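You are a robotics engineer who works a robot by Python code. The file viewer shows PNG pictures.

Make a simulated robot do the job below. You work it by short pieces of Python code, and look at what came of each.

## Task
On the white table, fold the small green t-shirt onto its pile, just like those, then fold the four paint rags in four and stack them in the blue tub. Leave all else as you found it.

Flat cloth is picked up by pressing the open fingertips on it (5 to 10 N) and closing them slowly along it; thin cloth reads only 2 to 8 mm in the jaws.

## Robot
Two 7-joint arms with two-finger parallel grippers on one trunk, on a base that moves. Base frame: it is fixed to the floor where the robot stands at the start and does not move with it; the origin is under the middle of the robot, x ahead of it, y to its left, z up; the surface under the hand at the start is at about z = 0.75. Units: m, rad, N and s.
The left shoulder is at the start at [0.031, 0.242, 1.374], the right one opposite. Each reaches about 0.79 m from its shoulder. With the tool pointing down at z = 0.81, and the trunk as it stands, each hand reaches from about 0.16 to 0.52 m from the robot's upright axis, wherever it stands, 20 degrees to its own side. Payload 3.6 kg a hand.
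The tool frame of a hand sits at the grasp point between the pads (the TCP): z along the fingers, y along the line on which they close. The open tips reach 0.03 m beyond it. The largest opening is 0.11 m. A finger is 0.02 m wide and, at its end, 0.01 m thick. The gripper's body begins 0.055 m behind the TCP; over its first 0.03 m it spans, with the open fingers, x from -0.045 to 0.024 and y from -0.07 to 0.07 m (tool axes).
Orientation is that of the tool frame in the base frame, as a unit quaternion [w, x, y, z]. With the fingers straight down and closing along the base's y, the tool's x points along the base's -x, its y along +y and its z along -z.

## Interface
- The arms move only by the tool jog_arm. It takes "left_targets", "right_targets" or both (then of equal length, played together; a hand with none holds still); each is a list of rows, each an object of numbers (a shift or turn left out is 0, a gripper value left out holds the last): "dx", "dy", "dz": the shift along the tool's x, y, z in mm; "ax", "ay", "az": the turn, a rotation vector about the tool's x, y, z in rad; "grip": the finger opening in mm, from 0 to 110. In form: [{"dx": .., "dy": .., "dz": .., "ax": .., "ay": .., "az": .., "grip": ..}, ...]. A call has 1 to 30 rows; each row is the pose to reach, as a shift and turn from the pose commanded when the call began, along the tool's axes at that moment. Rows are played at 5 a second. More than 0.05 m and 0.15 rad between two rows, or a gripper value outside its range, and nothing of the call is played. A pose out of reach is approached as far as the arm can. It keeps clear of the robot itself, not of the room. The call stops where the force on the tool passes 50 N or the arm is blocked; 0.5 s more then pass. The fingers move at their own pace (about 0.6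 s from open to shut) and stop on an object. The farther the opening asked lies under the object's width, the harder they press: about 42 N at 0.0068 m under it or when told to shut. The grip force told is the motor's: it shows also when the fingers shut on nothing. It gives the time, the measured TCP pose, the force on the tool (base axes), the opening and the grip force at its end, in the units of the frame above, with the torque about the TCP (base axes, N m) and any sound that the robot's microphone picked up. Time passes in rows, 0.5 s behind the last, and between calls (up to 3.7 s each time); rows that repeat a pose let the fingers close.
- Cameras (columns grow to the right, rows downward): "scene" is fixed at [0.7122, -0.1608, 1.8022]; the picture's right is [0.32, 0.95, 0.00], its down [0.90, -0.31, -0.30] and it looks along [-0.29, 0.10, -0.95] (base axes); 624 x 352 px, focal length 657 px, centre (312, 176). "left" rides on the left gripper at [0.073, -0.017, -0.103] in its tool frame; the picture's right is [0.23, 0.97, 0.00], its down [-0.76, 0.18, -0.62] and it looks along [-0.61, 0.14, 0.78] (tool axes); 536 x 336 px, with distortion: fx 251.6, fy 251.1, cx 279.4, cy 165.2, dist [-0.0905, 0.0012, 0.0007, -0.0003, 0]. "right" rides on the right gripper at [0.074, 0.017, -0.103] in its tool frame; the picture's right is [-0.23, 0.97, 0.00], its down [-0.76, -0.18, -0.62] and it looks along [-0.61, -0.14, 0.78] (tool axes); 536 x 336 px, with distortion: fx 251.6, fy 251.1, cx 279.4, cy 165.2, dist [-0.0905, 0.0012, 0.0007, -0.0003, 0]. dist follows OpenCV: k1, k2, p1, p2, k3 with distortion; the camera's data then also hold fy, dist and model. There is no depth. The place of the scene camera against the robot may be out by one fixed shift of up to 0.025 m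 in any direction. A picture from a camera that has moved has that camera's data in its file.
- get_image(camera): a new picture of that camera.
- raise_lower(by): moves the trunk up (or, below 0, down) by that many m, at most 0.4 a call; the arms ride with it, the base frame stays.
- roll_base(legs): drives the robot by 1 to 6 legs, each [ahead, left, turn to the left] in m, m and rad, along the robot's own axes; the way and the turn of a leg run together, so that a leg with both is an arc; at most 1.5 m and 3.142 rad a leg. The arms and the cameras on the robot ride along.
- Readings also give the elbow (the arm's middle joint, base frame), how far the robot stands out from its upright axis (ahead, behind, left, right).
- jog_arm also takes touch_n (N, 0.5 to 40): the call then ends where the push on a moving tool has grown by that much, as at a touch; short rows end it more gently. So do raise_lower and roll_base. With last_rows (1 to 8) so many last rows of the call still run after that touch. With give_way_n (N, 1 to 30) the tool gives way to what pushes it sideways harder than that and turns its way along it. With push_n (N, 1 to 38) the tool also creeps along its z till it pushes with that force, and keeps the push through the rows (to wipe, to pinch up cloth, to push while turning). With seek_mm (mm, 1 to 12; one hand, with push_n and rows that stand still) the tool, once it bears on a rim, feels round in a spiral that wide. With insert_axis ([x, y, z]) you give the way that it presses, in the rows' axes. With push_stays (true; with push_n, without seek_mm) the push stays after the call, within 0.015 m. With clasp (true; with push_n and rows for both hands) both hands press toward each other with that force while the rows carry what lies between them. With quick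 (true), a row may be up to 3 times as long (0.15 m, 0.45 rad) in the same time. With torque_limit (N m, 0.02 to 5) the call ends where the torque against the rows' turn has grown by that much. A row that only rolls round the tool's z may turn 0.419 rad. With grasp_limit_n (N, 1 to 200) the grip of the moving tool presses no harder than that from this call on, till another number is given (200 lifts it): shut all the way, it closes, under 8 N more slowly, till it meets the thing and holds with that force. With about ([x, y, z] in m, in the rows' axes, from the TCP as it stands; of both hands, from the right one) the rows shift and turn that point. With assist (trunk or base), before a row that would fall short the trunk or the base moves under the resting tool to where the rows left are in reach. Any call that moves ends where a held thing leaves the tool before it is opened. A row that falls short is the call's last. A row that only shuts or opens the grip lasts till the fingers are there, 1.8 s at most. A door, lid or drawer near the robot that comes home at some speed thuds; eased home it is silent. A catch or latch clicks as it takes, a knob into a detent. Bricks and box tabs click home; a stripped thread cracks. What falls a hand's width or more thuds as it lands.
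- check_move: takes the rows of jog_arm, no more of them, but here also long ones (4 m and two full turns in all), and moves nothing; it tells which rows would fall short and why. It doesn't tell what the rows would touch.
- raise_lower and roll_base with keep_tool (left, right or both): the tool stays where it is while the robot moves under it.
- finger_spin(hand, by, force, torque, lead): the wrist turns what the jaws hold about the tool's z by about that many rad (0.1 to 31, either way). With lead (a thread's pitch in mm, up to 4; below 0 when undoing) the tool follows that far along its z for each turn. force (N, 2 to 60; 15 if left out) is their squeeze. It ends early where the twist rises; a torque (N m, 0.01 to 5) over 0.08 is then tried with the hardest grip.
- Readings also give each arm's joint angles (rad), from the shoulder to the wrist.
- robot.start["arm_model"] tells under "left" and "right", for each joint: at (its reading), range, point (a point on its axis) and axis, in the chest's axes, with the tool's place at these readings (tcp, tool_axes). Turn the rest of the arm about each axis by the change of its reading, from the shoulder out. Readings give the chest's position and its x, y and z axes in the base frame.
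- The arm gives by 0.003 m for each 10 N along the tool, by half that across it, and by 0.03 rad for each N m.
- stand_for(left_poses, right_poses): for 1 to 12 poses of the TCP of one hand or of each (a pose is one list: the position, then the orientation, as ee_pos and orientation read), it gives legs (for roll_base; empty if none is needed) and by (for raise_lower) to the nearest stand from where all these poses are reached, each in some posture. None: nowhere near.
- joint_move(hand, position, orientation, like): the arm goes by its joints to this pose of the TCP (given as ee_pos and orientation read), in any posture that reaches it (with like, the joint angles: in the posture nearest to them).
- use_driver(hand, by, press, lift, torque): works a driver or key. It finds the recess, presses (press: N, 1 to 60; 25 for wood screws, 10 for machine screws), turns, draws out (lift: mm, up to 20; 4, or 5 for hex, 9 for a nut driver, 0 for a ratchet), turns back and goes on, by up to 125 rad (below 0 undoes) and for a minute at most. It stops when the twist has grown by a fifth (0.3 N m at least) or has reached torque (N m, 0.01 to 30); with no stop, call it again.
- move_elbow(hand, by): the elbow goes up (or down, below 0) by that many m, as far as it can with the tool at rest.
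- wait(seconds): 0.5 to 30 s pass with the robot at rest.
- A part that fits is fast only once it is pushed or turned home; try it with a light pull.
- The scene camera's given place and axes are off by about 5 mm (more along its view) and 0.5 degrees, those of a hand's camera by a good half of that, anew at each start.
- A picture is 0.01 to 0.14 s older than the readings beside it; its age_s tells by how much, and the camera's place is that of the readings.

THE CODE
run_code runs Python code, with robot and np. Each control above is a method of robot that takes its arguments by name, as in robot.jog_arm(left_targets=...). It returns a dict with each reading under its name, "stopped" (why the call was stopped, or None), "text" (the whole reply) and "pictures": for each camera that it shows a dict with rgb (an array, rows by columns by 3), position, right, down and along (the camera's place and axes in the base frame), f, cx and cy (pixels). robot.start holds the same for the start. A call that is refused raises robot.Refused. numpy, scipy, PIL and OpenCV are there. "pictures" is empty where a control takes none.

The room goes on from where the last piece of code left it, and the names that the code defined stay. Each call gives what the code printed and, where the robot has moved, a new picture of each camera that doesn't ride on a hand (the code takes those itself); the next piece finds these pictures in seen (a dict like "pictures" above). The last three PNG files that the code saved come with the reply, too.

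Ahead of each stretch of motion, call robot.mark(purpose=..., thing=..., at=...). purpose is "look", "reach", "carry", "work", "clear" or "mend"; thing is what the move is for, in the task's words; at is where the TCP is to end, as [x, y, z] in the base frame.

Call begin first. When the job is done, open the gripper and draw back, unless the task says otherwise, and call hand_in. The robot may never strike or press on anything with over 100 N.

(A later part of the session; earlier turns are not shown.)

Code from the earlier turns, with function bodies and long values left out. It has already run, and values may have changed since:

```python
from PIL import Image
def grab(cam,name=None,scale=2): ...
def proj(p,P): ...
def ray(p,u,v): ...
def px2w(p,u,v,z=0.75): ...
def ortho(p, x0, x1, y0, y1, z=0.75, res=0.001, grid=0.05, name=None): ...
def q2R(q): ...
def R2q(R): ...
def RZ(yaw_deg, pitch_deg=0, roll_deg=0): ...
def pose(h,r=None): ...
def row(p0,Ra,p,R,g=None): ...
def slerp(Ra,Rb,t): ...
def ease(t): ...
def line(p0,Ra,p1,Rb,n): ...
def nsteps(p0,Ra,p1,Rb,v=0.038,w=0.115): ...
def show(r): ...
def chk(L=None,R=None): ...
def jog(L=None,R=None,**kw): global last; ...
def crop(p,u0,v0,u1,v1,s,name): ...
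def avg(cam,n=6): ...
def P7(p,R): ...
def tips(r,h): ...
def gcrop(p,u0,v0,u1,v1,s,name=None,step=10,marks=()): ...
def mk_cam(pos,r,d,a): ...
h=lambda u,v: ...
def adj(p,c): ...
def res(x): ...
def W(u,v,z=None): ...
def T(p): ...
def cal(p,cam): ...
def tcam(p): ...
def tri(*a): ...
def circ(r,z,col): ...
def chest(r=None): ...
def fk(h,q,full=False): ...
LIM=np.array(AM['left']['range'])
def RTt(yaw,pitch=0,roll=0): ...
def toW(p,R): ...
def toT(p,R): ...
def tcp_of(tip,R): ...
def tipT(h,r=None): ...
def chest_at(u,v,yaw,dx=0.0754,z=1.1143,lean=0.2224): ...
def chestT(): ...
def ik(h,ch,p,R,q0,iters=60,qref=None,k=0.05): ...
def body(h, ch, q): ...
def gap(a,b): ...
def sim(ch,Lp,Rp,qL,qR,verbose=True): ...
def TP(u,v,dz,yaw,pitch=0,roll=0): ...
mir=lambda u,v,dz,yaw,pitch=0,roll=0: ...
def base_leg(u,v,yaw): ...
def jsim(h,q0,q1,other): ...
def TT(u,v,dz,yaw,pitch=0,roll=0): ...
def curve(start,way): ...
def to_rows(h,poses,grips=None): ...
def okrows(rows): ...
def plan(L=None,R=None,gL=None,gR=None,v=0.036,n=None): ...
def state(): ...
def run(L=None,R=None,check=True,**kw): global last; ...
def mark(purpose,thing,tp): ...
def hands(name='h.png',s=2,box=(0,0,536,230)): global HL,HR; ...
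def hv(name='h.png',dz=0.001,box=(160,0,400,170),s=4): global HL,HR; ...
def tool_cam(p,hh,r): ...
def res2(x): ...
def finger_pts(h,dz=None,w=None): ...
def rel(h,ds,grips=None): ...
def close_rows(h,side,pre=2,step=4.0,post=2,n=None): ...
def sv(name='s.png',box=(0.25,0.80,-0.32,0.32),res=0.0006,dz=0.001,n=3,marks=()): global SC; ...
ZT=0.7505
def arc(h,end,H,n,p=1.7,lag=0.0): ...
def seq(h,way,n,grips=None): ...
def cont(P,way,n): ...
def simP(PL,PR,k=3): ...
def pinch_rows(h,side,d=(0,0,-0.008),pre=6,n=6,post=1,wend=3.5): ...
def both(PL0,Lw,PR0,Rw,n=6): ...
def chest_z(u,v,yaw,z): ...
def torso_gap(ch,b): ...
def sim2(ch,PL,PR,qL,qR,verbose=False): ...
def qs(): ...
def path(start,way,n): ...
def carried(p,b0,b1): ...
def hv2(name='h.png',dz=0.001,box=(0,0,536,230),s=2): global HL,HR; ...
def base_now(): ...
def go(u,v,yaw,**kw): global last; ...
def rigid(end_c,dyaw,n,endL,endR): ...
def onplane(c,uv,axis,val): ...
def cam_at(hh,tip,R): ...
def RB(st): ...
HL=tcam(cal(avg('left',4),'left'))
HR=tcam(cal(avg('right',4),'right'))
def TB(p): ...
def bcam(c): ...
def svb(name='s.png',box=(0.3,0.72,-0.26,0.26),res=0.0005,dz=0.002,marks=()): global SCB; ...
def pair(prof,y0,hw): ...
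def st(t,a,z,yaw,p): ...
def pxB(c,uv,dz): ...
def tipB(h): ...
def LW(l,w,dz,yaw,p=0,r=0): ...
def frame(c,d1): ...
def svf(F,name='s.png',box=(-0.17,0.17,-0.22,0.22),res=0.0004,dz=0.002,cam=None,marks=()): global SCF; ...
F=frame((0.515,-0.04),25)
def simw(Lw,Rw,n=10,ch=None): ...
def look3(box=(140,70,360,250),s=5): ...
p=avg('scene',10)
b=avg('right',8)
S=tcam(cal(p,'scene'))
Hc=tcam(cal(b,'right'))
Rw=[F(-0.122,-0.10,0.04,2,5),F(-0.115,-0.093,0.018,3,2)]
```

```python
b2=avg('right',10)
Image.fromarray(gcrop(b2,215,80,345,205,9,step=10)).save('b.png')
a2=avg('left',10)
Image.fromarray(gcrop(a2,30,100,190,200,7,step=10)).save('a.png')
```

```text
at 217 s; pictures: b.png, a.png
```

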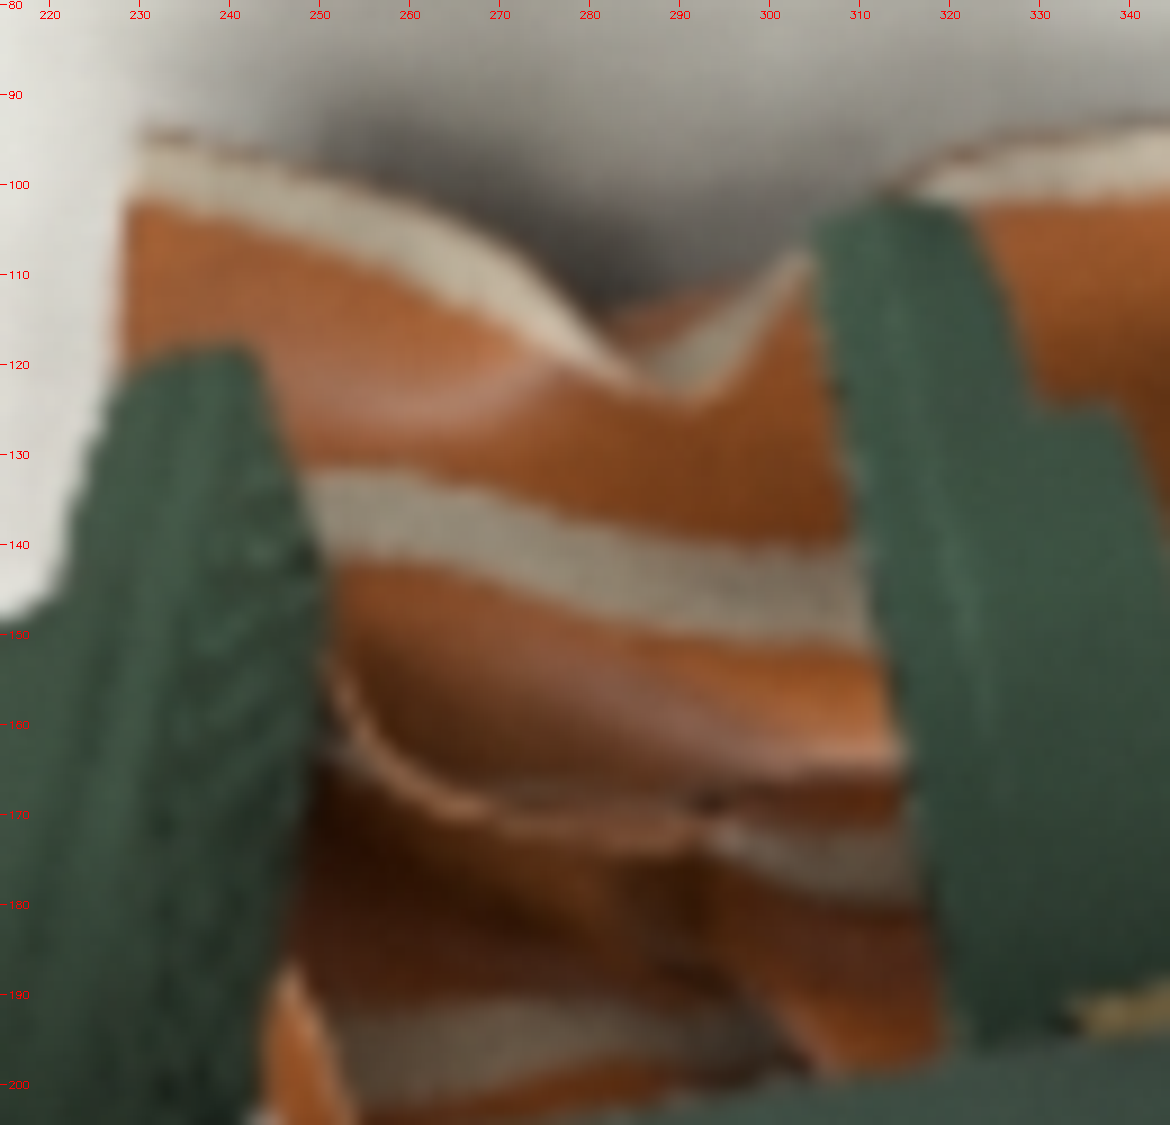

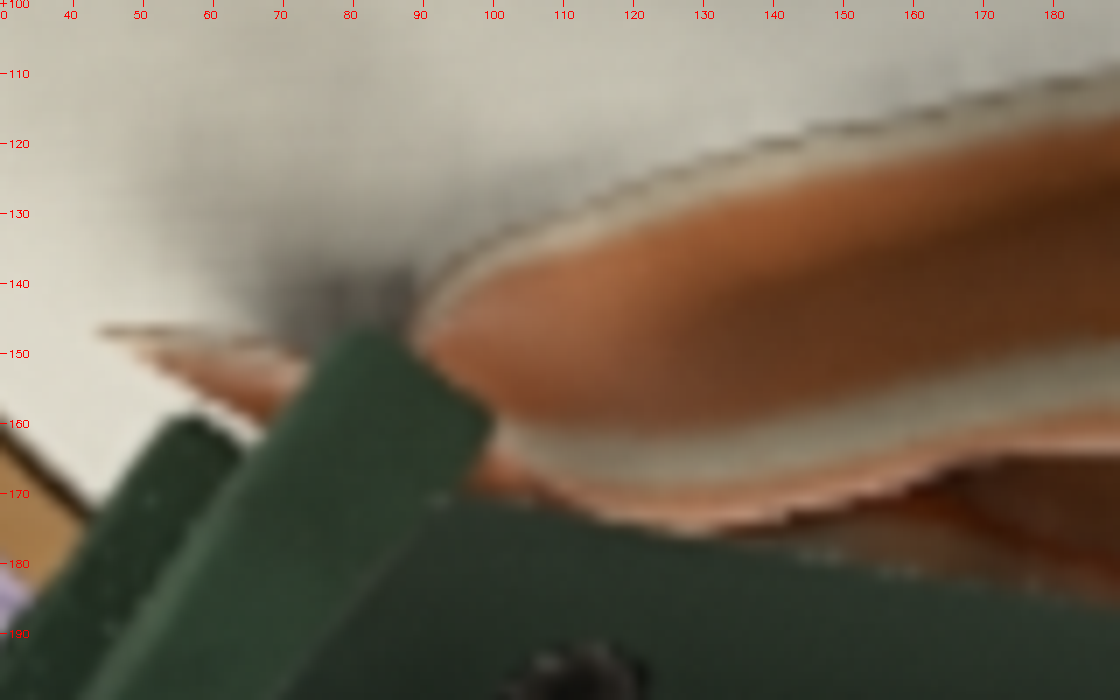

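```python
mark('reach','orange paint rag',F(-0.115,-0.093,0.0,3,2))
run(None,pinch_rows('right',0,(0,0.001,-0.012),n=7),push_n=7)
hv2(dz=None,box=(160,20,420,200),s=3)
```

```text
t=224.9 stop None []
  left tip [0.3796 0.0136 0.7805] dz 0.0300 F [ 1.1 -3.7 -0.3] w 2.6 q [ 1.7  -0.18 -1.89  1.83  1.76 -1.78  2.91] elb [0.53 0.21 1.07]
  right tip [ 0.4505 -0.1694  0.7497] dz -0.0008 F [-1.4  2.8  6.8] w 3.5 q [ 1.47  0.84 -1.6   1.83  1.76 -1.58  0.57] elb [ 0.19 -0.31  1.04]
at 225 s; pictures: scene, h.png
```

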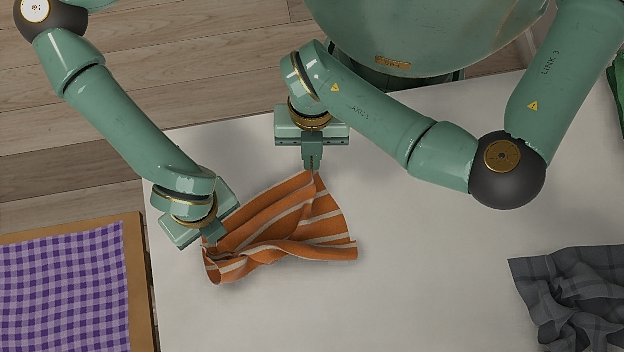

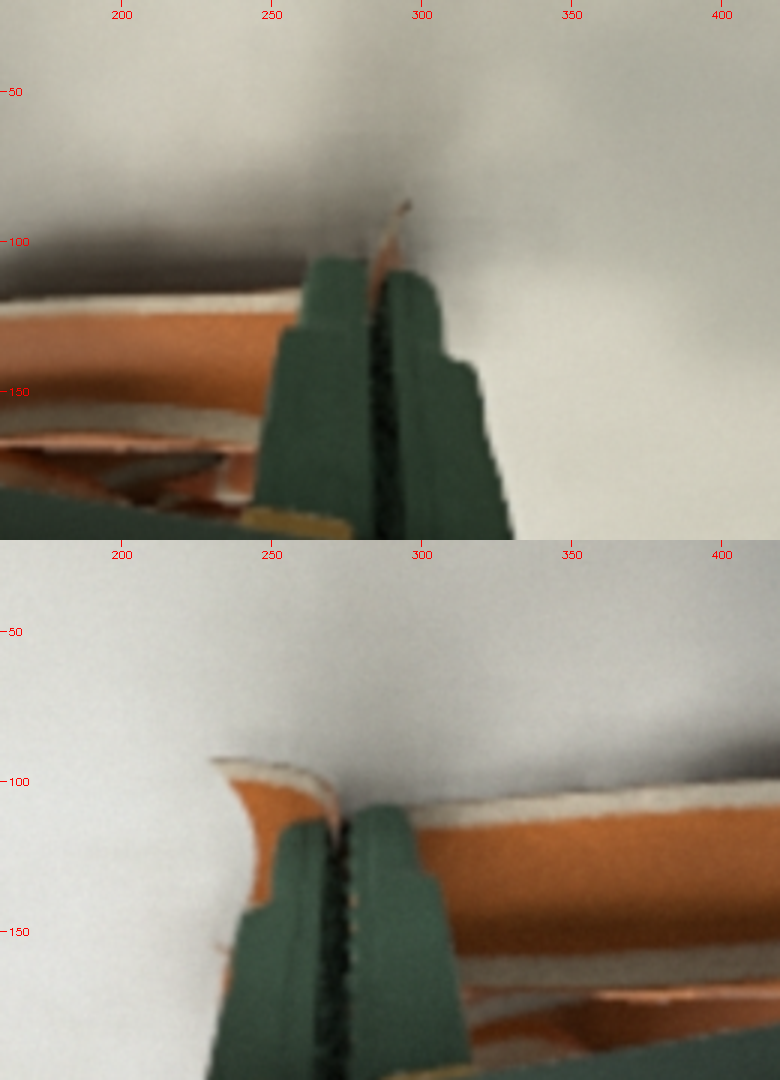

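```python
Lw=[F(-0.09,0.100,0.12,-35,12),F(-0.10,0.098,0.285,-35,5)]
Rw=[F(-0.097,-0.092,0.11,8,2),F(-0.10,-0.094,0.285,10,0)]
print(simw(Lw,Rw))
mark('work','orange paint rag',Lw[-1])
run(*plan(Lw,Rw,v=0.04)); look3()
```

```text
({'e': 0.0, 'gap': 0.058, 'vmax': 0.478, 'tg': 0.052, 'zmin': 0.938, 'lim': 0.133, 'umax': 0.585}, [0.197, 0.196, 0.194, 0.193, 0.192, 0.191, 0.191, 0.191, 0.191, 0.192])
t=227.0 stop None []
  left tip [0.3817 0.0058 1.0354] dz 0.2849 F [ 0.4 -0.6  0. ] w 2.6 q [ 2.25 -0.08 -1.49  1.71  2.57 -1.94  2.69] elb [0.52 0.25 1.25]
  right tip [ 0.463  -0.168   1.0324] dz 0.2819 F [-0.1  0.2 -0.2] w 2.2 q [ 2.15  0.78 -1.6   1.76  2.62 -2.16  0.71] elb [ 0.21 -0.3   1.2 ]
at 227 s; pictures: scene, a.png, h.png
```

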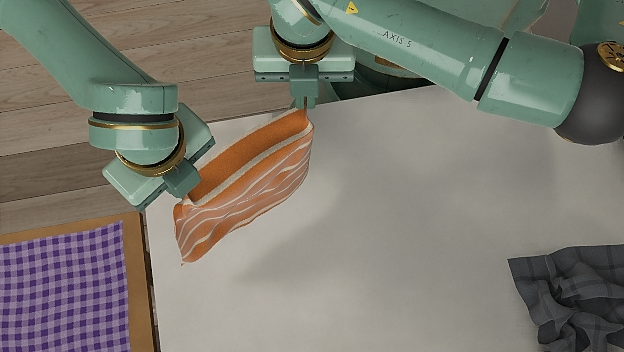

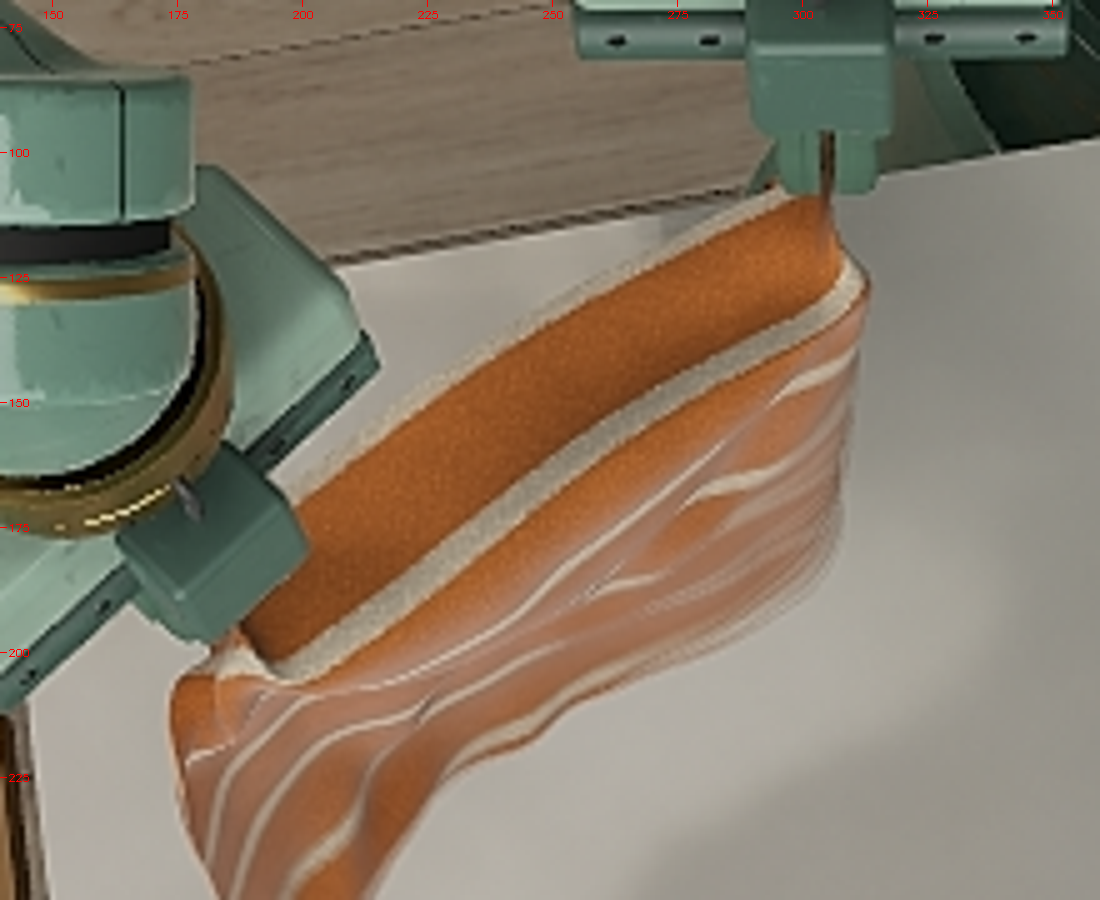

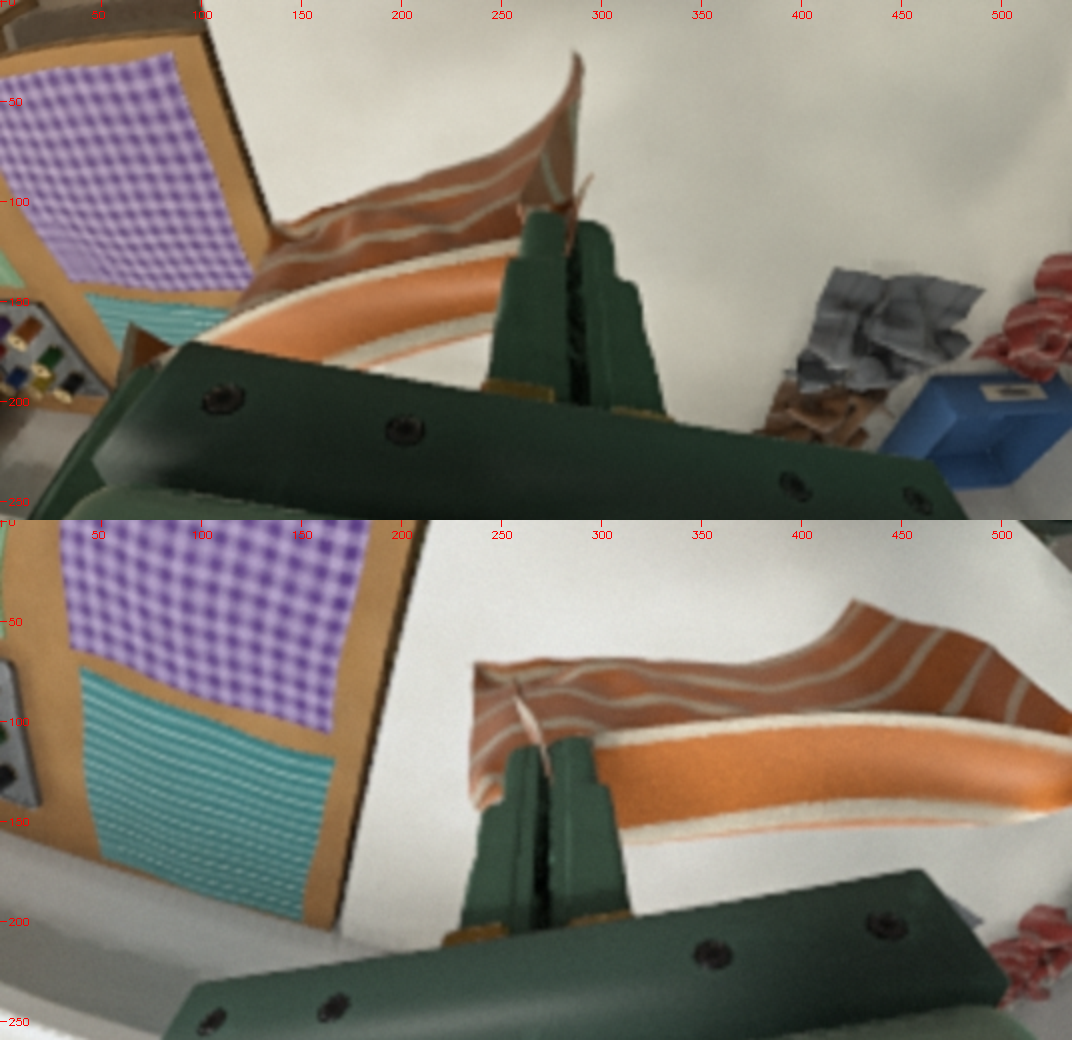

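```python
def tr2(nm,*obs_):
    r=tri(*obs_);X=r[0];print(nm,'F',F.inv(X).round(4),'dz',round(X[2]-ZT,4),'T',X[:2].round(3),'res',np.round(r[1],4));return X
SS=tcam(cal(avg('scene',3),'scene'))
tr2('LB',(HL,287,25),(HR,426,40));tr2('RB',(HL,137,111),(HR,237,71),(SS,182,264));tr2('RB',(HL,137,111),(HR,237,71))
tr2('RT',(HL,65,162),(HR,257,79))
hv2(dz=None,box=(100,0,536,160),s=3)
```

```text
LB F [-0.0993  0.103 ] dz 0.0652 T [0.381 0.011] res [0.0002 0.0002]
RB F [-0.0751 -0.1527] dz 0.0813 T [ 0.511 -0.21 ] res [0.0046 0.0031 0.0026]
RB F [-0.079  -0.1483] dz 0.0902 T [ 0.506 -0.208] res [0.0025 0.0025]
RT F [-0.1212 -0.1059] dz 0.2571 T [ 0.45  -0.187] res [0.0012 0.0012]
at 229 s; pictures: h.png
```

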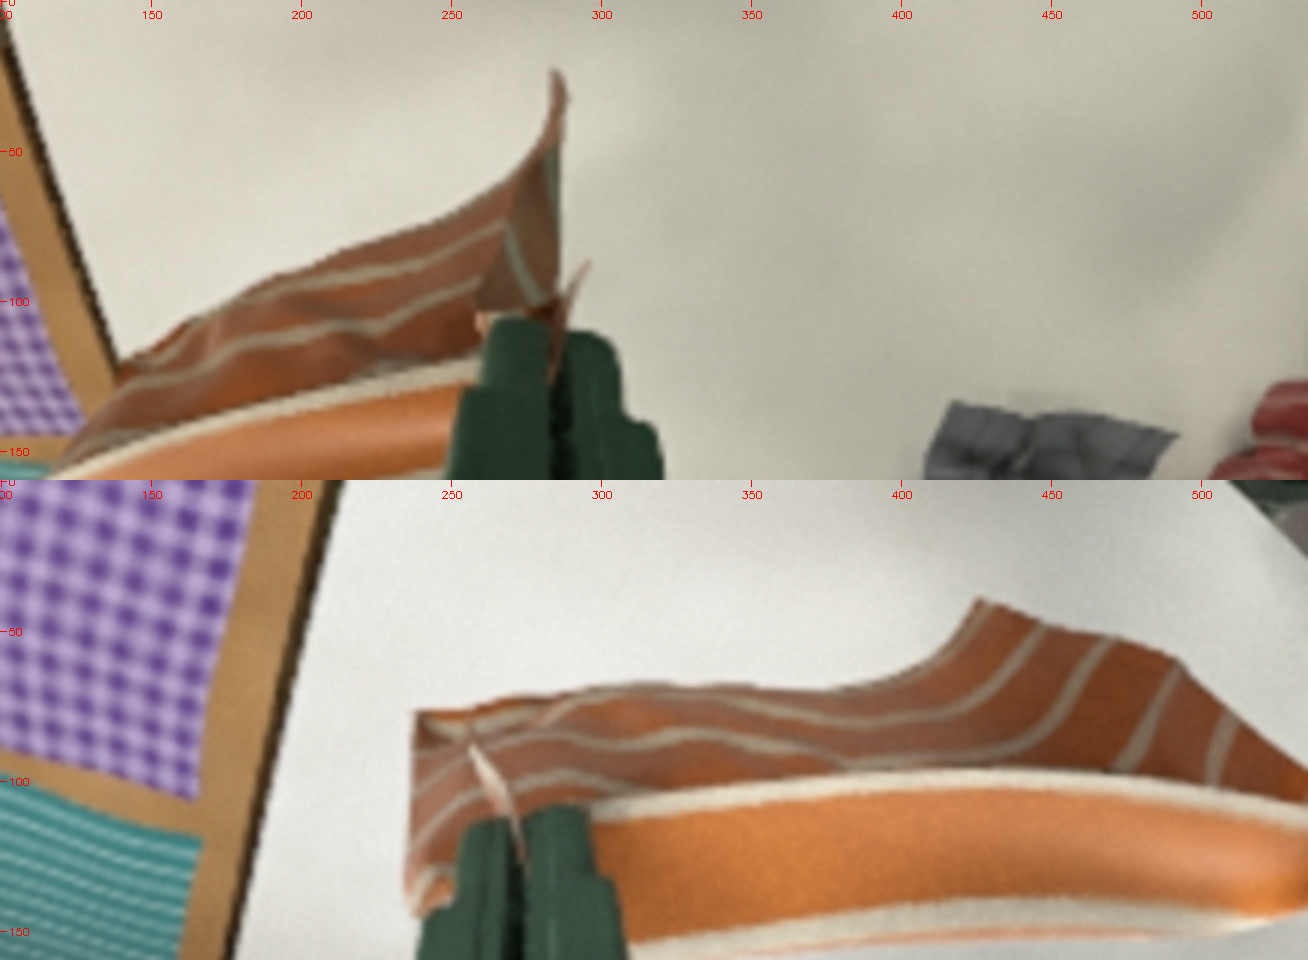

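```python
prof=[(-0.105,0.235,5),(-0.07,0.198,6),(0.0,0.155,8),(0.05,0.118,8)]
Lw=[F(s,0.118,z,-35,p+4) for s,z,p in prof]
Rw=[F(s,-0.076,z-0.006,10,p) for s,z,p in prof]
print(simw(Lw,Rw))
mark('work','orange paint rag',Lw[-1])
run(*plan(Lw,Rw,v=0.028)); svf(F); hv2(dz=None,box=(0,0,536,200))
```

```text
({'e': 0.0, 'gap': 0.061, 'vmax': 0.478, 'tg': 0.026, 'zmin': 1.024, 'lim': 0.307, 'umax': 0.642}, [0.193, 0.194, 0.194, 0.194, 0.194, 0.194, 0.194, 0.194, 0.194, 0.194])
t=231.3 stop None []
  left tip [0.5097 0.0898 0.8679] dz 0.1174 F [ 0.4 -0.1 -0.6] w 2.6 q [ 1.92  0.3  -1.79  2.03  1.94 -1.73  2.54] elb [0.59 0.35 1.14]
  right tip [ 0.5924 -0.0872  0.8628] dz 0.1123 F [-0.4  0.2  0. ] w 2.2 q [ 1.69  0.43 -1.52  1.44  2.   -1.72  0.49] elb [ 0.31 -0.24  1.08]
at 232 s; pictures: scene, s.png, h.png
```

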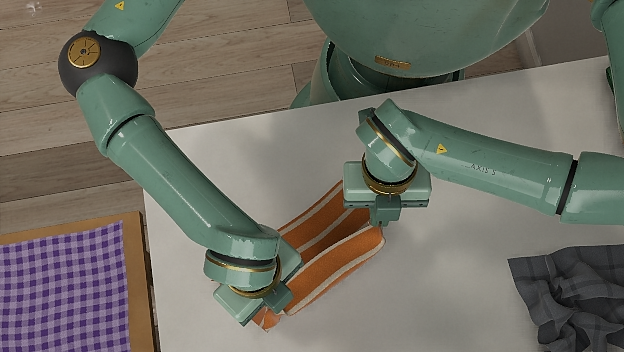

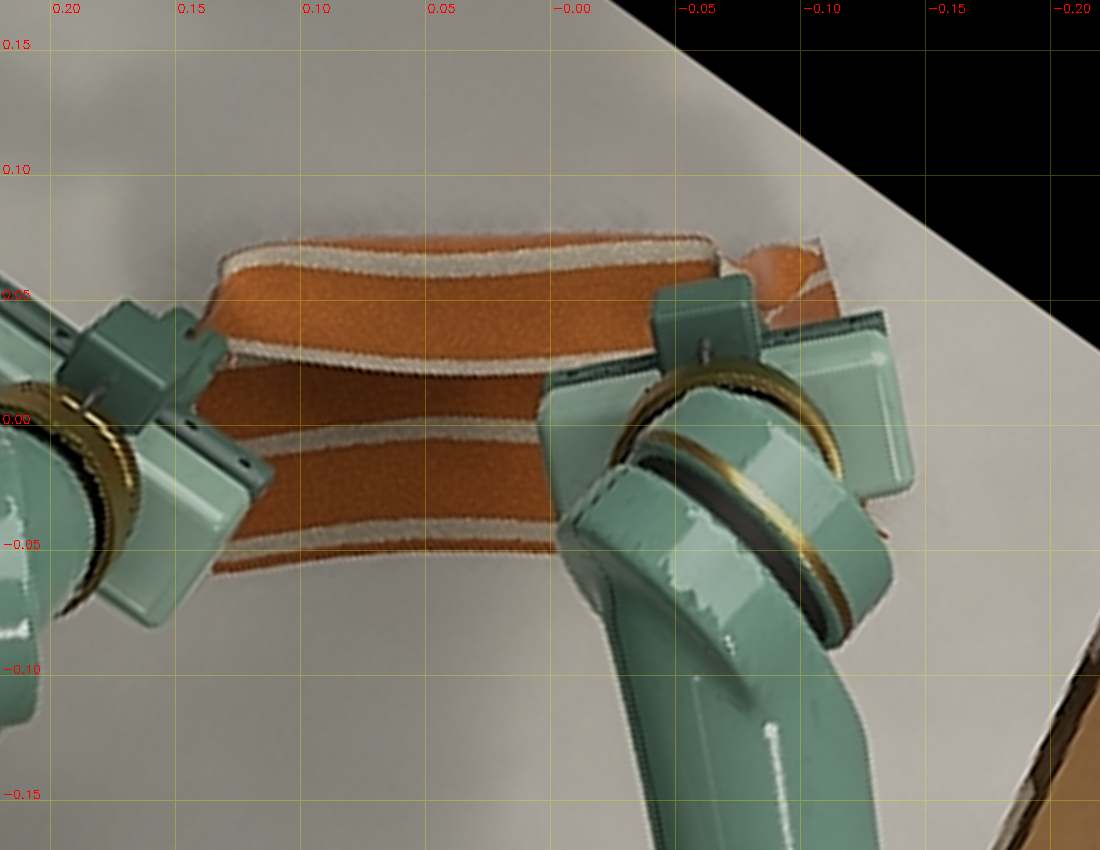

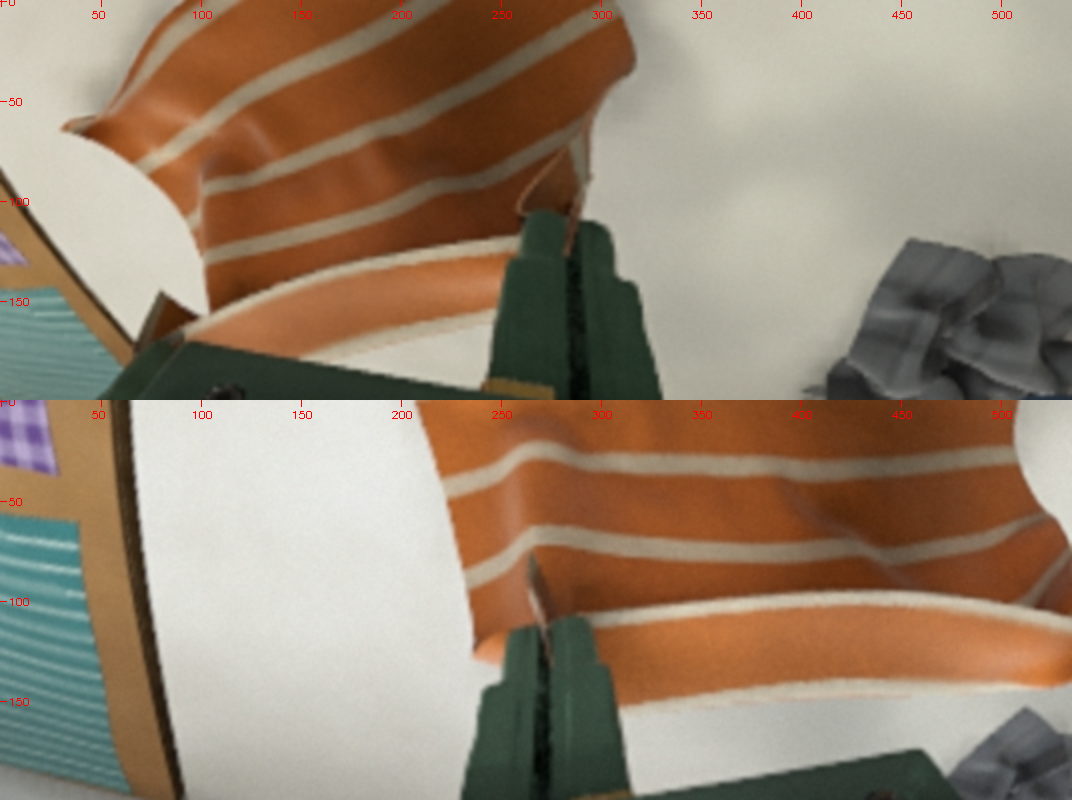

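```python
prof=[(0.042,0.088,8),(0.012,0.06,10),(-0.022,0.036,10)]
Lw=[F(s,0.118,z,-38,p+4) for s,z,p in prof]
Rw=[F(s-0.003,-0.079,z-0.003,5,p-3) for s,z,p in prof]
mark('work','orange paint rag',Lw[-1])
run(*plan(Lw,Rw,v=0.026)); svf(F,box=(-0.12,0.15,-0.2,0.22)); hv2(dz=0.002,box=(0,0,536,200))
```

```text
t=233.0 stop None []
  left tip [0.4459 0.0574 0.7862] dz 0.0357 F [ 0.2 -0.4  0.2] w 2.6 q [ 1.75  0.06 -1.92  1.97  1.7  -1.69  2.72] elb [0.57 0.28 1.09]
  right tip [ 0.5256 -0.1214  0.7834] dz 0.0329 F [-0.   0.2 -0.1] w 2.2 q [ 1.53  0.64 -1.56  1.68  1.8  -1.57  0.56] elb [ 0.25 -0.28  1.04]
at 233 s; pictures: scene, s.png, h.png
```

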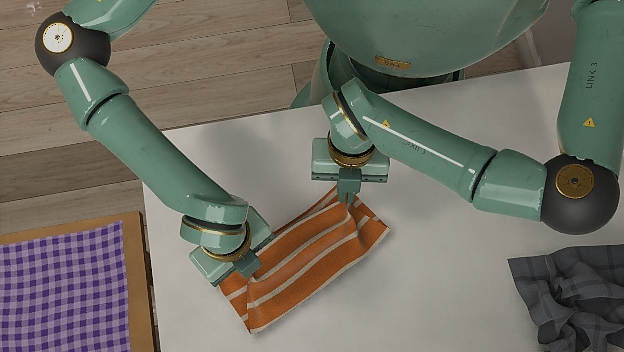

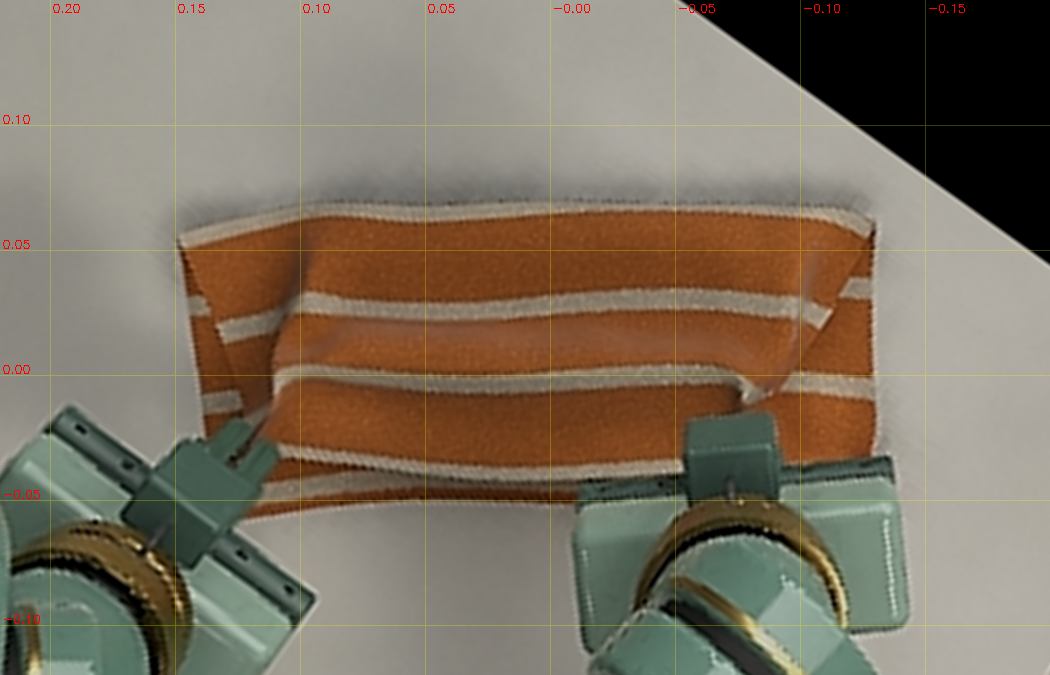

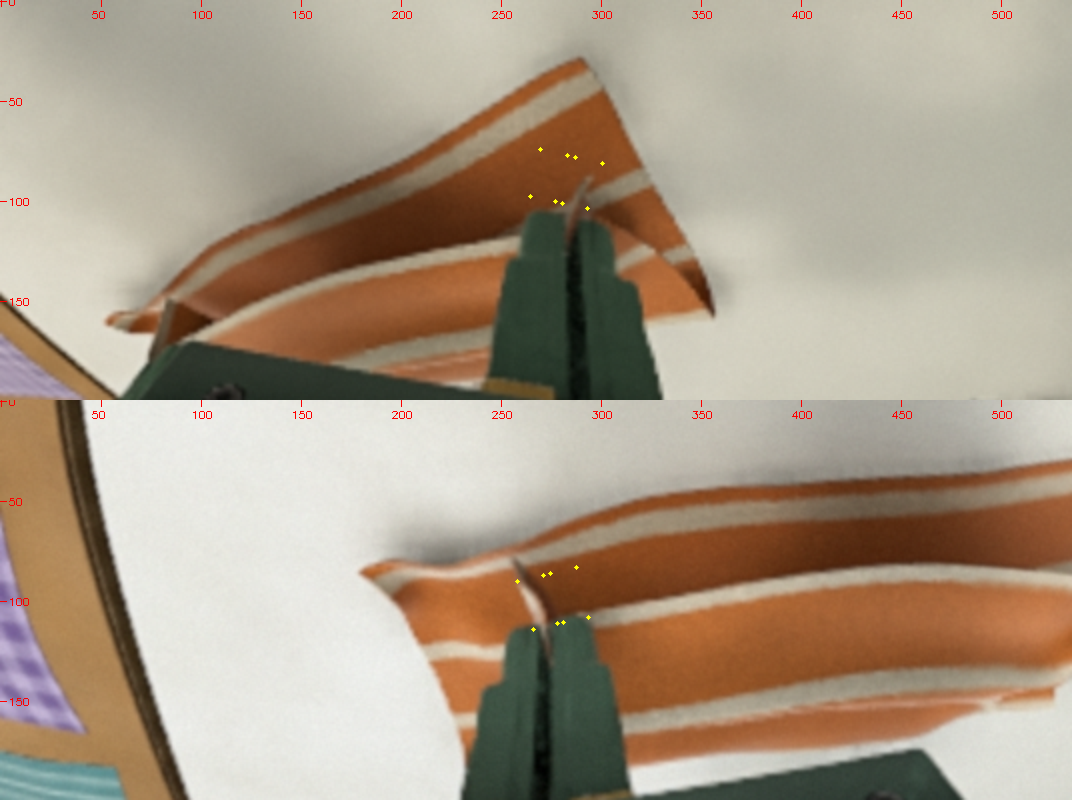

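```python
print('LB',F.inv(px2w(HL,290,29,ZT+0.002)).round(4),'RBish',F.inv(px2w(HR,179,85,ZT+0.012)).round(4))
PL,PR=both([tipT('left')],[F(-0.040,0.117,0.018,-42,12),F(-0.044,0.116,0.008,-42,10)],[tipT('right')],[F(-0.039,-0.082,0.015,2,5),F(-0.041,-0.083,0.005,0,4)],4)
PL=PL[1:];PR=PR[1:];G=[None]*len(PL)
PL+=[F(-0.044,0.116,0.008,-42,10),F(-0.044,0.118,0.008,-42,10),F(-0.045,0.120,0.009,-42,10),F(-0.046,0.122,0.02,-42,10),F(-0.046,0.125,0.05,-40,10),F(-0.04,0.14,0.085,-36,10)]
PR+=[F(-0.041,-0.085,0.005,0,4),F(-0.041,-0.090,0.005,0,4),F(-0.041,-0.094,0.006,0,4),F(-0.042,-0.095,0.018,0,4),F(-0.05,-0.095,0.05,0,8),F(-0.07,-0.095,0.085,0,12)]
G+=[12,22,32,32,34,36]
mark('work','orange paint rag',PL[len(PL)-6])
run(to_rows('left',PL,G),to_rows('right',PR,G)); svf(F,box=(-0.12,0.15,-0.2,0.22)); hv2(dz=None,box=(0,0,536,200))
```

```text
LB [-0.057   0.1387] RBish [-0.0514 -0.1351]
t=236.0 stop None []
  left tip [0.4191 0.0699 0.836 ] dz 0.0855 F [ 0.4 -0.4  0.4] w 35.8 q [ 1.87  0.07 -1.83  2.07  1.9  -1.7   2.78] elb [0.57 0.28 1.13]
  right tip [ 0.492  -0.1561  0.8357] dz 0.0852 F [ 0.  -0.1 -0.1] w 35.8 q [ 1.6   0.86 -1.52  1.89  1.85 -1.58  0.63] elb [ 0.2  -0.31  1.07]
at 236 s; pictures: scene, s.png, h.png
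```

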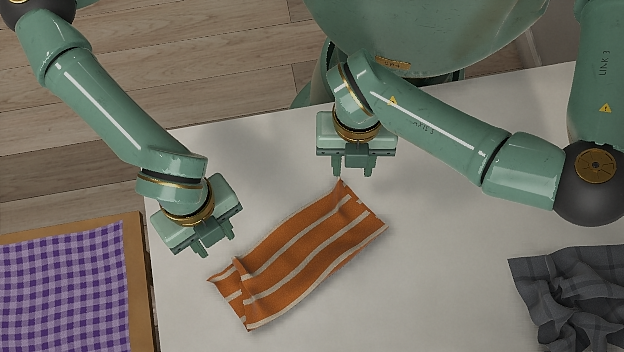

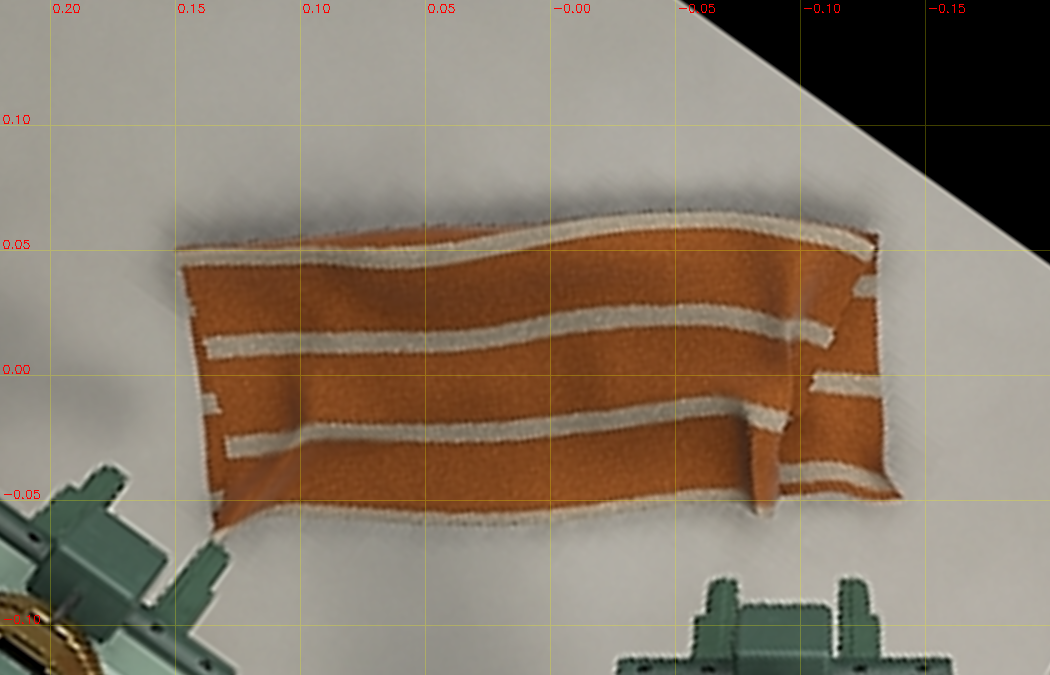

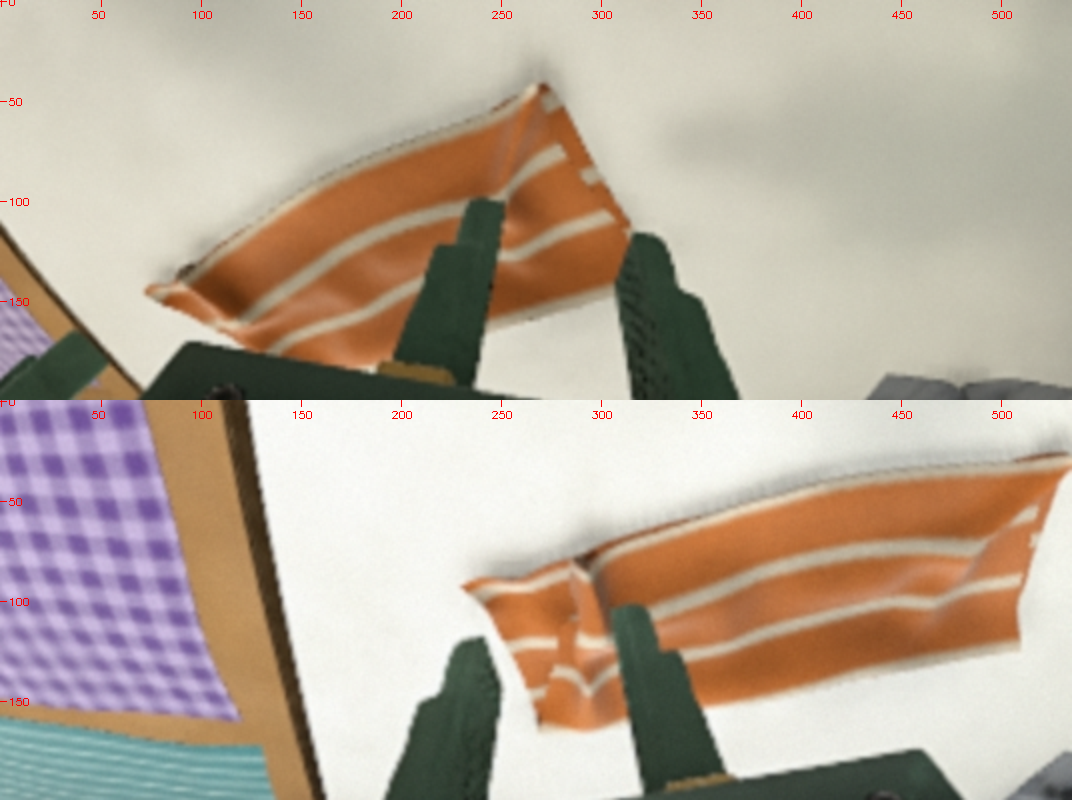

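```python
qL0,qR0=qs()
def settle(ch,PL,PR,qL,qR):
    return sim2(ch,PL,PR,qL,qR)
def midposes(Fm,s0,w0,dz,yl,half=0.037,p=20,r=0):
    L_=Fm(s0+half,w0,dz,180,p,-r) if yl==180 else Fm(s0+half,w0,dz,0,-p,r)
    return L_,Fm(s0-half,w0,dz,0,p,r)
def seedq(h,ch,P):
    best=None
    for q0 in ([1.7,0.1,-1.8,2.0,1.7,-1.6,j] for j in(-2,-0.5,1,2.5)) if h=='left' else ([1.6,0.8,-1.5,1.9,1.8,-1.5,j] for j in(-2,-0.5,1,2.5)):
        q,e=ik(h,ch,tcp_of(*P),P[1],q0,iters=120)
        sc_=e*100+max(0,0.3-np.min(np.minimum(q-LIM[:,0],LIM[:,1]-q)))+(1 if q[5]>0 else 0)
        if best is None or sc_<best[0]: best=(sc_,q)
    return best[1]
for st_ in[(0.098,0.24,-24.9),(0.05,0.15,-20),(0.0,0.07,-8),(0.03,0.12,-15)]:
    chh=chest_z(*st_,1.114)
    for yl in(0,180):
        a_,b_=midposes(F,0,0.005,0.0,yl);a2_,b2_=midposes(F,0,0.005,0.19,yl)
        r=sim2(chh,[a_,a2_],[b_,b2_],seedq('left',chh,a_),seedq('right',chh,b_));print(st_,yl,r[0],r[1].round(1),r[2].round(1))
```

```text
(0.098, 0.24, -24.9) 0 {'e': 0.0, 'gap': 0.029, 'vmax': 0.48, 'tg': 0.124, 'zmin': 0.907, 'lim': 0.363, 'umax': 0.665} [ 1.8  0.1 -1.5  1.2  2.5 -1.8  2.5] [ 1.8  0.8 -1.4  2.1  2.  -1.6  1. ]
(0.098, 0.24, -24.9) 180 {'e': 0.0, 'gap': 0.049, 'vmax': 0.48, 'tg': 0.123, 'zmin': 0.907, 'lim': 0.363, 'umax': 0.677} [ 1.8  0.1 -1.4  1.2  2.4 -1.9 -0.5] [ 1.8  0.8 -1.4  2.1  2.  -1.6  1. ]
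(0.05, 0.15, -20) 0 {'e': 0.0, 'gap': 0.029, 'vmax': 0.405, 'tg': 0.142, 'zmin': 0.907, 'lim': 0.367, 'umax': 0.665} [ 1.8  0.2 -1.4  1.3  2.5 -2.   2.5] [ 1.8  0.6 -1.5  2.1  1.9 -1.7  1.3]
(0.05, 0.15, -20) 180 {'e': 0.0, 'gap': 0.049, 'vmax': 0.405, 'tg': 0.141, 'zmin': 0.907, 'lim': 0.367, 'umax': 0.677} [ 1.8  0.2 -1.4  1.3  2.5 -2.  -0.6] [ 1.8  0.6 -1.5  2.1  1.9 -1.7  1.3]
(0.0, 0.07, -8) 0 {'e': 0.0, 'gap': 0.029, 'vmax': 0.356, 'tg': 0.108, 'zmin': 0.907, 'lim': 0.357, 'umax': 0.665} [ 1.7  0.  -1.2  0.9  2.5 -2.3  2.3] [ 1.8  0.5 -1.5  2.   1.9 -1.7  1.5]
(0.0, 0.07, -8) 180 {'e': 0.0, 'gap': 0.049, 'vmax': 0.356, 'tg': 0.107, 'zmin': 0.907, 'lim': 0.352, 'umax': 0.677} [ 1.7  0.  -1.2  0.9  2.5 -2.3 -0.8] [ 1.8  0.5 -1.5  2.   1.9 -1.7  1.5]
(0.03, 0.12, -15) 0 {'e': 0.0, 'gap': 0.029, 'vmax': 0.389, 'tg': 0.13, 'zmin': 0.907, 'lim': 0.366, 'umax': 0.665} [ 1.7  0.2 -1.3  1.1  2.5 -2.1  2.5] [ 1.8  0.6 -1.5  2.1  1.9 -1.7  1.3]
(0.03, 0.12, -15) 180 {'e': 0.0, 'gap': 0.049, 'vmax': 0.389, 'tg': 0.129, 'zmin': 0.907, 'lim': 0.367, 'umax': 0.677} [ 1.7  0.2 -1.3  1.1  2.5 -2.1 -0.7] [ 1.8  0.6 -1.5  2.1  1.9 -1.7  1.3]
at 236 s; pictures: none, as the robot has not moved
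```

```python
def place_sim(st_,c_,d1,yl,sg):
    chh=chest_z(*st_,1.114);Ft=frame(c_,d1)
    prof=[(-0.075,0.20,0),(-0.06,0.13,5),(0.0,0.09,15),(0.06,0.035,25)]
    PP=[midposes(Ft,0,sg*w,z,yl,r=sg*rr*0) for w,z,rr in prof]
    PL=[a for a,b in PP];PR=[b for a,b in PP]
    return sim2(chh,PL,PR,seedq('left',chh,PL[0]),seedq('right',chh,PR[0]))
for c_ in[(0.47,0.27),(0.44,0.30),(0.52,0.24),(0.66,0.17),(0.70,0.10)]:
    for d1 in(25,45,65):
        for sg in(1,-1):
            r=place_sim((0.098,0.24,-24.9),c_,d1,0,sg)
            print(c_,d1,sg,r[0],r[1][6].round(1),r[2][6].round(1))
```

```text
(0.47, 0.27) 25 1 {'e': 0.0, 'gap': 0.029, 'vmax': 0.701, 'tg': 0.011, 'zmin': 0.853, 'lim': 0.106, 'umax': 0.653} 2.2 1.8
(0.47, 0.27) 25 -1 {'e': 0.001, 'gap': 0.023, 'vmax': 0.727, 'tg': -0.031, 'zmin': 0.919, 'lim': 0.0, 'umax': 0.647} 2.2 1.6
(0.47, 0.27) 45 1 {'e': 0.0, 'gap': 0.029, 'vmax': 0.72, 'tg': 0.018, 'zmin': 0.881, 'lim': 0.038, 'umax': 0.652} 2.6 1.4
(0.47, 0.27) 45 -1 {'e': 0.037, 'gap': 0.029, 'vmax': 0.747, 'tg': -0.014, 'zmin': 0.942, 'lim': 0.0, 'umax': 0.642} 2.5 1.1
(0.47, 0.27) 65 1 {'e': 0.036, 'gap': 0.029, 'vmax': 0.65, 'tg': 0.04, 'zmin': 0.784, 'lim': 0.0, 'umax': 0.641} -2.9 1.0
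(0.47, 0.27) 65 -1 {'e': 0.125, 'gap': 0.03, 'vmax': 0.728, 'tg': -0.007, 'zmin': 0.942, 'lim': 0.0, 'umax': 0.627} 2.7 0.5
(0.44, 0.3) 25 1 {'e': 0.0, 'gap': 0.029, 'vmax': 0.728, 'tg': -0.017, 'zmin': 0.82, 'lim': 0.029, 'umax': 0.623} 2.2 1.9
(0.44, 0.3) 25 -1 {'e': 0.052, 'gap': 0.005, 'vmax': 0.753, 'tg': -0.04, 'zmin': 0.884, 'lim': 0.0, 'umax': 0.627} 2.3 1.8
(0.44, 0.3) 45 1 {'e': 0.029, 'gap': 0.029, 'vmax': 0.751, 'tg': -0.009, 'zmin': 0.841, 'lim': 0.0, 'umax': 0.622} 2.5 1.5
(0.44, 0.3) 45 -1 {'e': 0.082, 'gap': 0.014, 'vmax': 0.774, 'tg': -0.05, 'zmin': 0.918, 'lim': 0.0, 'umax': 0.612} 2.7 1.2
(0.44, 0.3) 65 1 {'e': 0.073, 'gap': 0.029, 'vmax': 0.675, 'tg': 0.011, 'zmin': 0.791, 'lim': 0.0, 'umax': 0.611} -3.0 1.1
(0.44, 0.3) 65 -1 {'e': 0.133, 'gap': 0.037, 'vmax': 0.771, 'tg': -0.036, 'zmin': 0.915, 'lim': 0.0, 'umax': 0.6} -3.0 0.7
(0.52, 0.24) 25 1 {'e': 0.0, 'gap': 0.029, 'vmax': 0.674, 'tg': 0.055, 'zmin': 0.896, 'lim': 0.177, 'umax': 0.703} 2.2 1.7
(0.52, 0.24) 25 -1 {'e': 0.0, 'gap': 0.029, 'vmax': 0.694, 'tg': 0.017, 'zmin': 0.942, 'lim': 0.1, 'umax': 0.697} 2.2 1.4
(0.52, 0.24) 45 1 {'e': 0.0, 'gap': 0.029, 'vmax': 0.693, 'tg': 0.067, 'zmin': 0.934, 'lim': 0.222, 'umax': 0.702} 2.5 1.3
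(0.52, 0.24) 45 -1 {'e': 0.0, 'gap': 0.029, 'vmax': 0.715, 'tg': 0.036, 'zmin': 0.942, 'lim': 0.1, 'umax': 0.692} 2.3 0.9
(0.52, 0.24) 65 1 {'e': 0.0, 'gap': 0.029, 'vmax': 0.623, 'tg': 0.089, 'zmin': 0.782, 'lim': 0.071, 'umax': 0.691} -2.9 0.8
(0.52, 0.24) 65 -1 {'e': 0.024, 'gap': 0.029, 'vmax': 0.686, 'tg': 0.045, 'zmin': 0.788, 'lim': 0.0, 'umax': 0.677} -3.0 0.3
(0.66, 0.17) 25 1 {'e': 0.0, 'gap': 0.029, 'vmax': 0.561, 'tg': 0.088, 'zmin': 0.923, 'lim': 0.231, 'umax': 0.843} 2.2 1.1
(0.66, 0.17) 25 -1 {'e': 0.0, 'gap': 0.029, 'vmax': 0.59, 'tg': 0.091, 'zmin': 0.942, 'lim': 0.205, 'umax': 0.837} 1.9 0.8
(0.66, 0.17) 45 1 {'e': 0.0, 'gap': 0.029, 'vmax': 0.604, 'tg': 0.106, 'zmin': 0.942, 'lim': 0.324, 'umax': 0.842} 2.4 0.7
(0.66, 0.17) 45 -1 {'e': 0.0, 'gap': 0.029, 'vmax': 0.623, 'tg': 0.101, 'zmin': 0.942, 'lim': 0.315, 'umax': 0.832} 2.1 0.2
(0.66, 0.17) 65 1 {'e': 0.001, 'gap': 0.029, 'vmax': 0.606, 'tg': 0.062, 'zmin': 0.942, 'lim': 0.028, 'umax': 0.831} 2.6 0.1
(0.66, 0.17) 65 -1 {'e': 0.0, 'gap': 0.029, 'vmax': 0.629, 'tg': 0.064, 'zmin': 0.942, 'lim': 0.067, 'umax': 0.817} 2.3 -0.5
(0.7, 0.1) 25 1 {'e': 1.154, 'gap': 0.029, 'vmax': 1.012, 'tg': 0.104, 'zmin': 0.589, 'lim': 0.0, 'umax': 0.857} -3.0 0.9
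(0.7, 0.1) 25 -1 {'e': 0.037, 'gap': 0.025, 'vmax': 0.499, 'tg': 0.107, 'zmin': 0.942, 'lim': 0.121, 'umax': 0.852} 1.6 0.5
(0.7, 0.1) 45 1 {'e': 0.847, 'gap': 0.028, 'vmax': 0.48, 'tg': 0.067, 'zmin': 0.942, 'lim': 0.0, 'umax': 0.868} -3.0 0.4
(0.7, 0.1) 45 -1 {'e': 0.014, 'gap': 0.027, 'vmax': 0.546, 'tg': 0.092, 'zmin': 0.942, 'lim': 0.0, 'umax': 0.857} 1.8 -0.2
(0.7, 0.1) 65 1 {'e': 0.034, 'gap': 0.029, 'vmax': 0.541, 'tg': 0.082, 'zmin': 0.942, 'lim': 0.164, 'umax': 0.871} 2.6 -0.1
(0.7, 0.1) 65 -1 {'e': 0.033, 'gap': 0.029, 'vmax': 0.555, 'tg': 0.074, 'zmin': 0.94, 'lim': 0.122, 'umax': 0.857} 2.2 -0.6
at 236 s; pictures: none, as the robot has not moved
```

```python
Lw=[TT(0.58,0.27,0.17,-5,20),TT(0.77,0.49,0.16,4,25)]
PL=path(tipT('left'),Lw+[TT(0.83,0.513,0.018,4,25),TT(0.81,0.50,0.10,4,25),TT(0.66,0.25,0.11,-30,25),TT(0.582,0.096,0.018,-55,25)],30)
print(sim2(chestT(),PL,[tipT('right')]*30,*qs())[0])
mark('reach','blue tub',Lw[-1])
run(*plan(Lw,None,gL=40,v=0.04))
a=avg('left',6);HL=tcam(cal(a,'left'));Image.fromarray(gcrop(a,0,0,536,336,2,step=50)).save('h.png')
```

```text
{'e': 0.0, 'gap': 0.13, 'vmax': 0.742, 'tg': 0.063, 'zmin': 0.918, 'lim': 0.054, 'umax': 0.835}
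t=240.0 stop None []
  left tip [0.7698 0.4892 0.91  ] dz 0.1595 F [ 0.3 -0.4  0.3] w 40.0 q [ 1.94  1.52 -1.73  1.93  1.67 -1.55  1.42] elb [0.46 0.68 1.11]
  right tip [ 0.4923 -0.1558  0.8354] dz 0.0849 F [0.3 0.1 0.1] w 35.8 q [ 1.6   0.85 -1.52  1.88  1.85 -1.58  0.63] elb [ 0.2  -0.31  1.07]
at 240 s; pictures: scene, h.png
```

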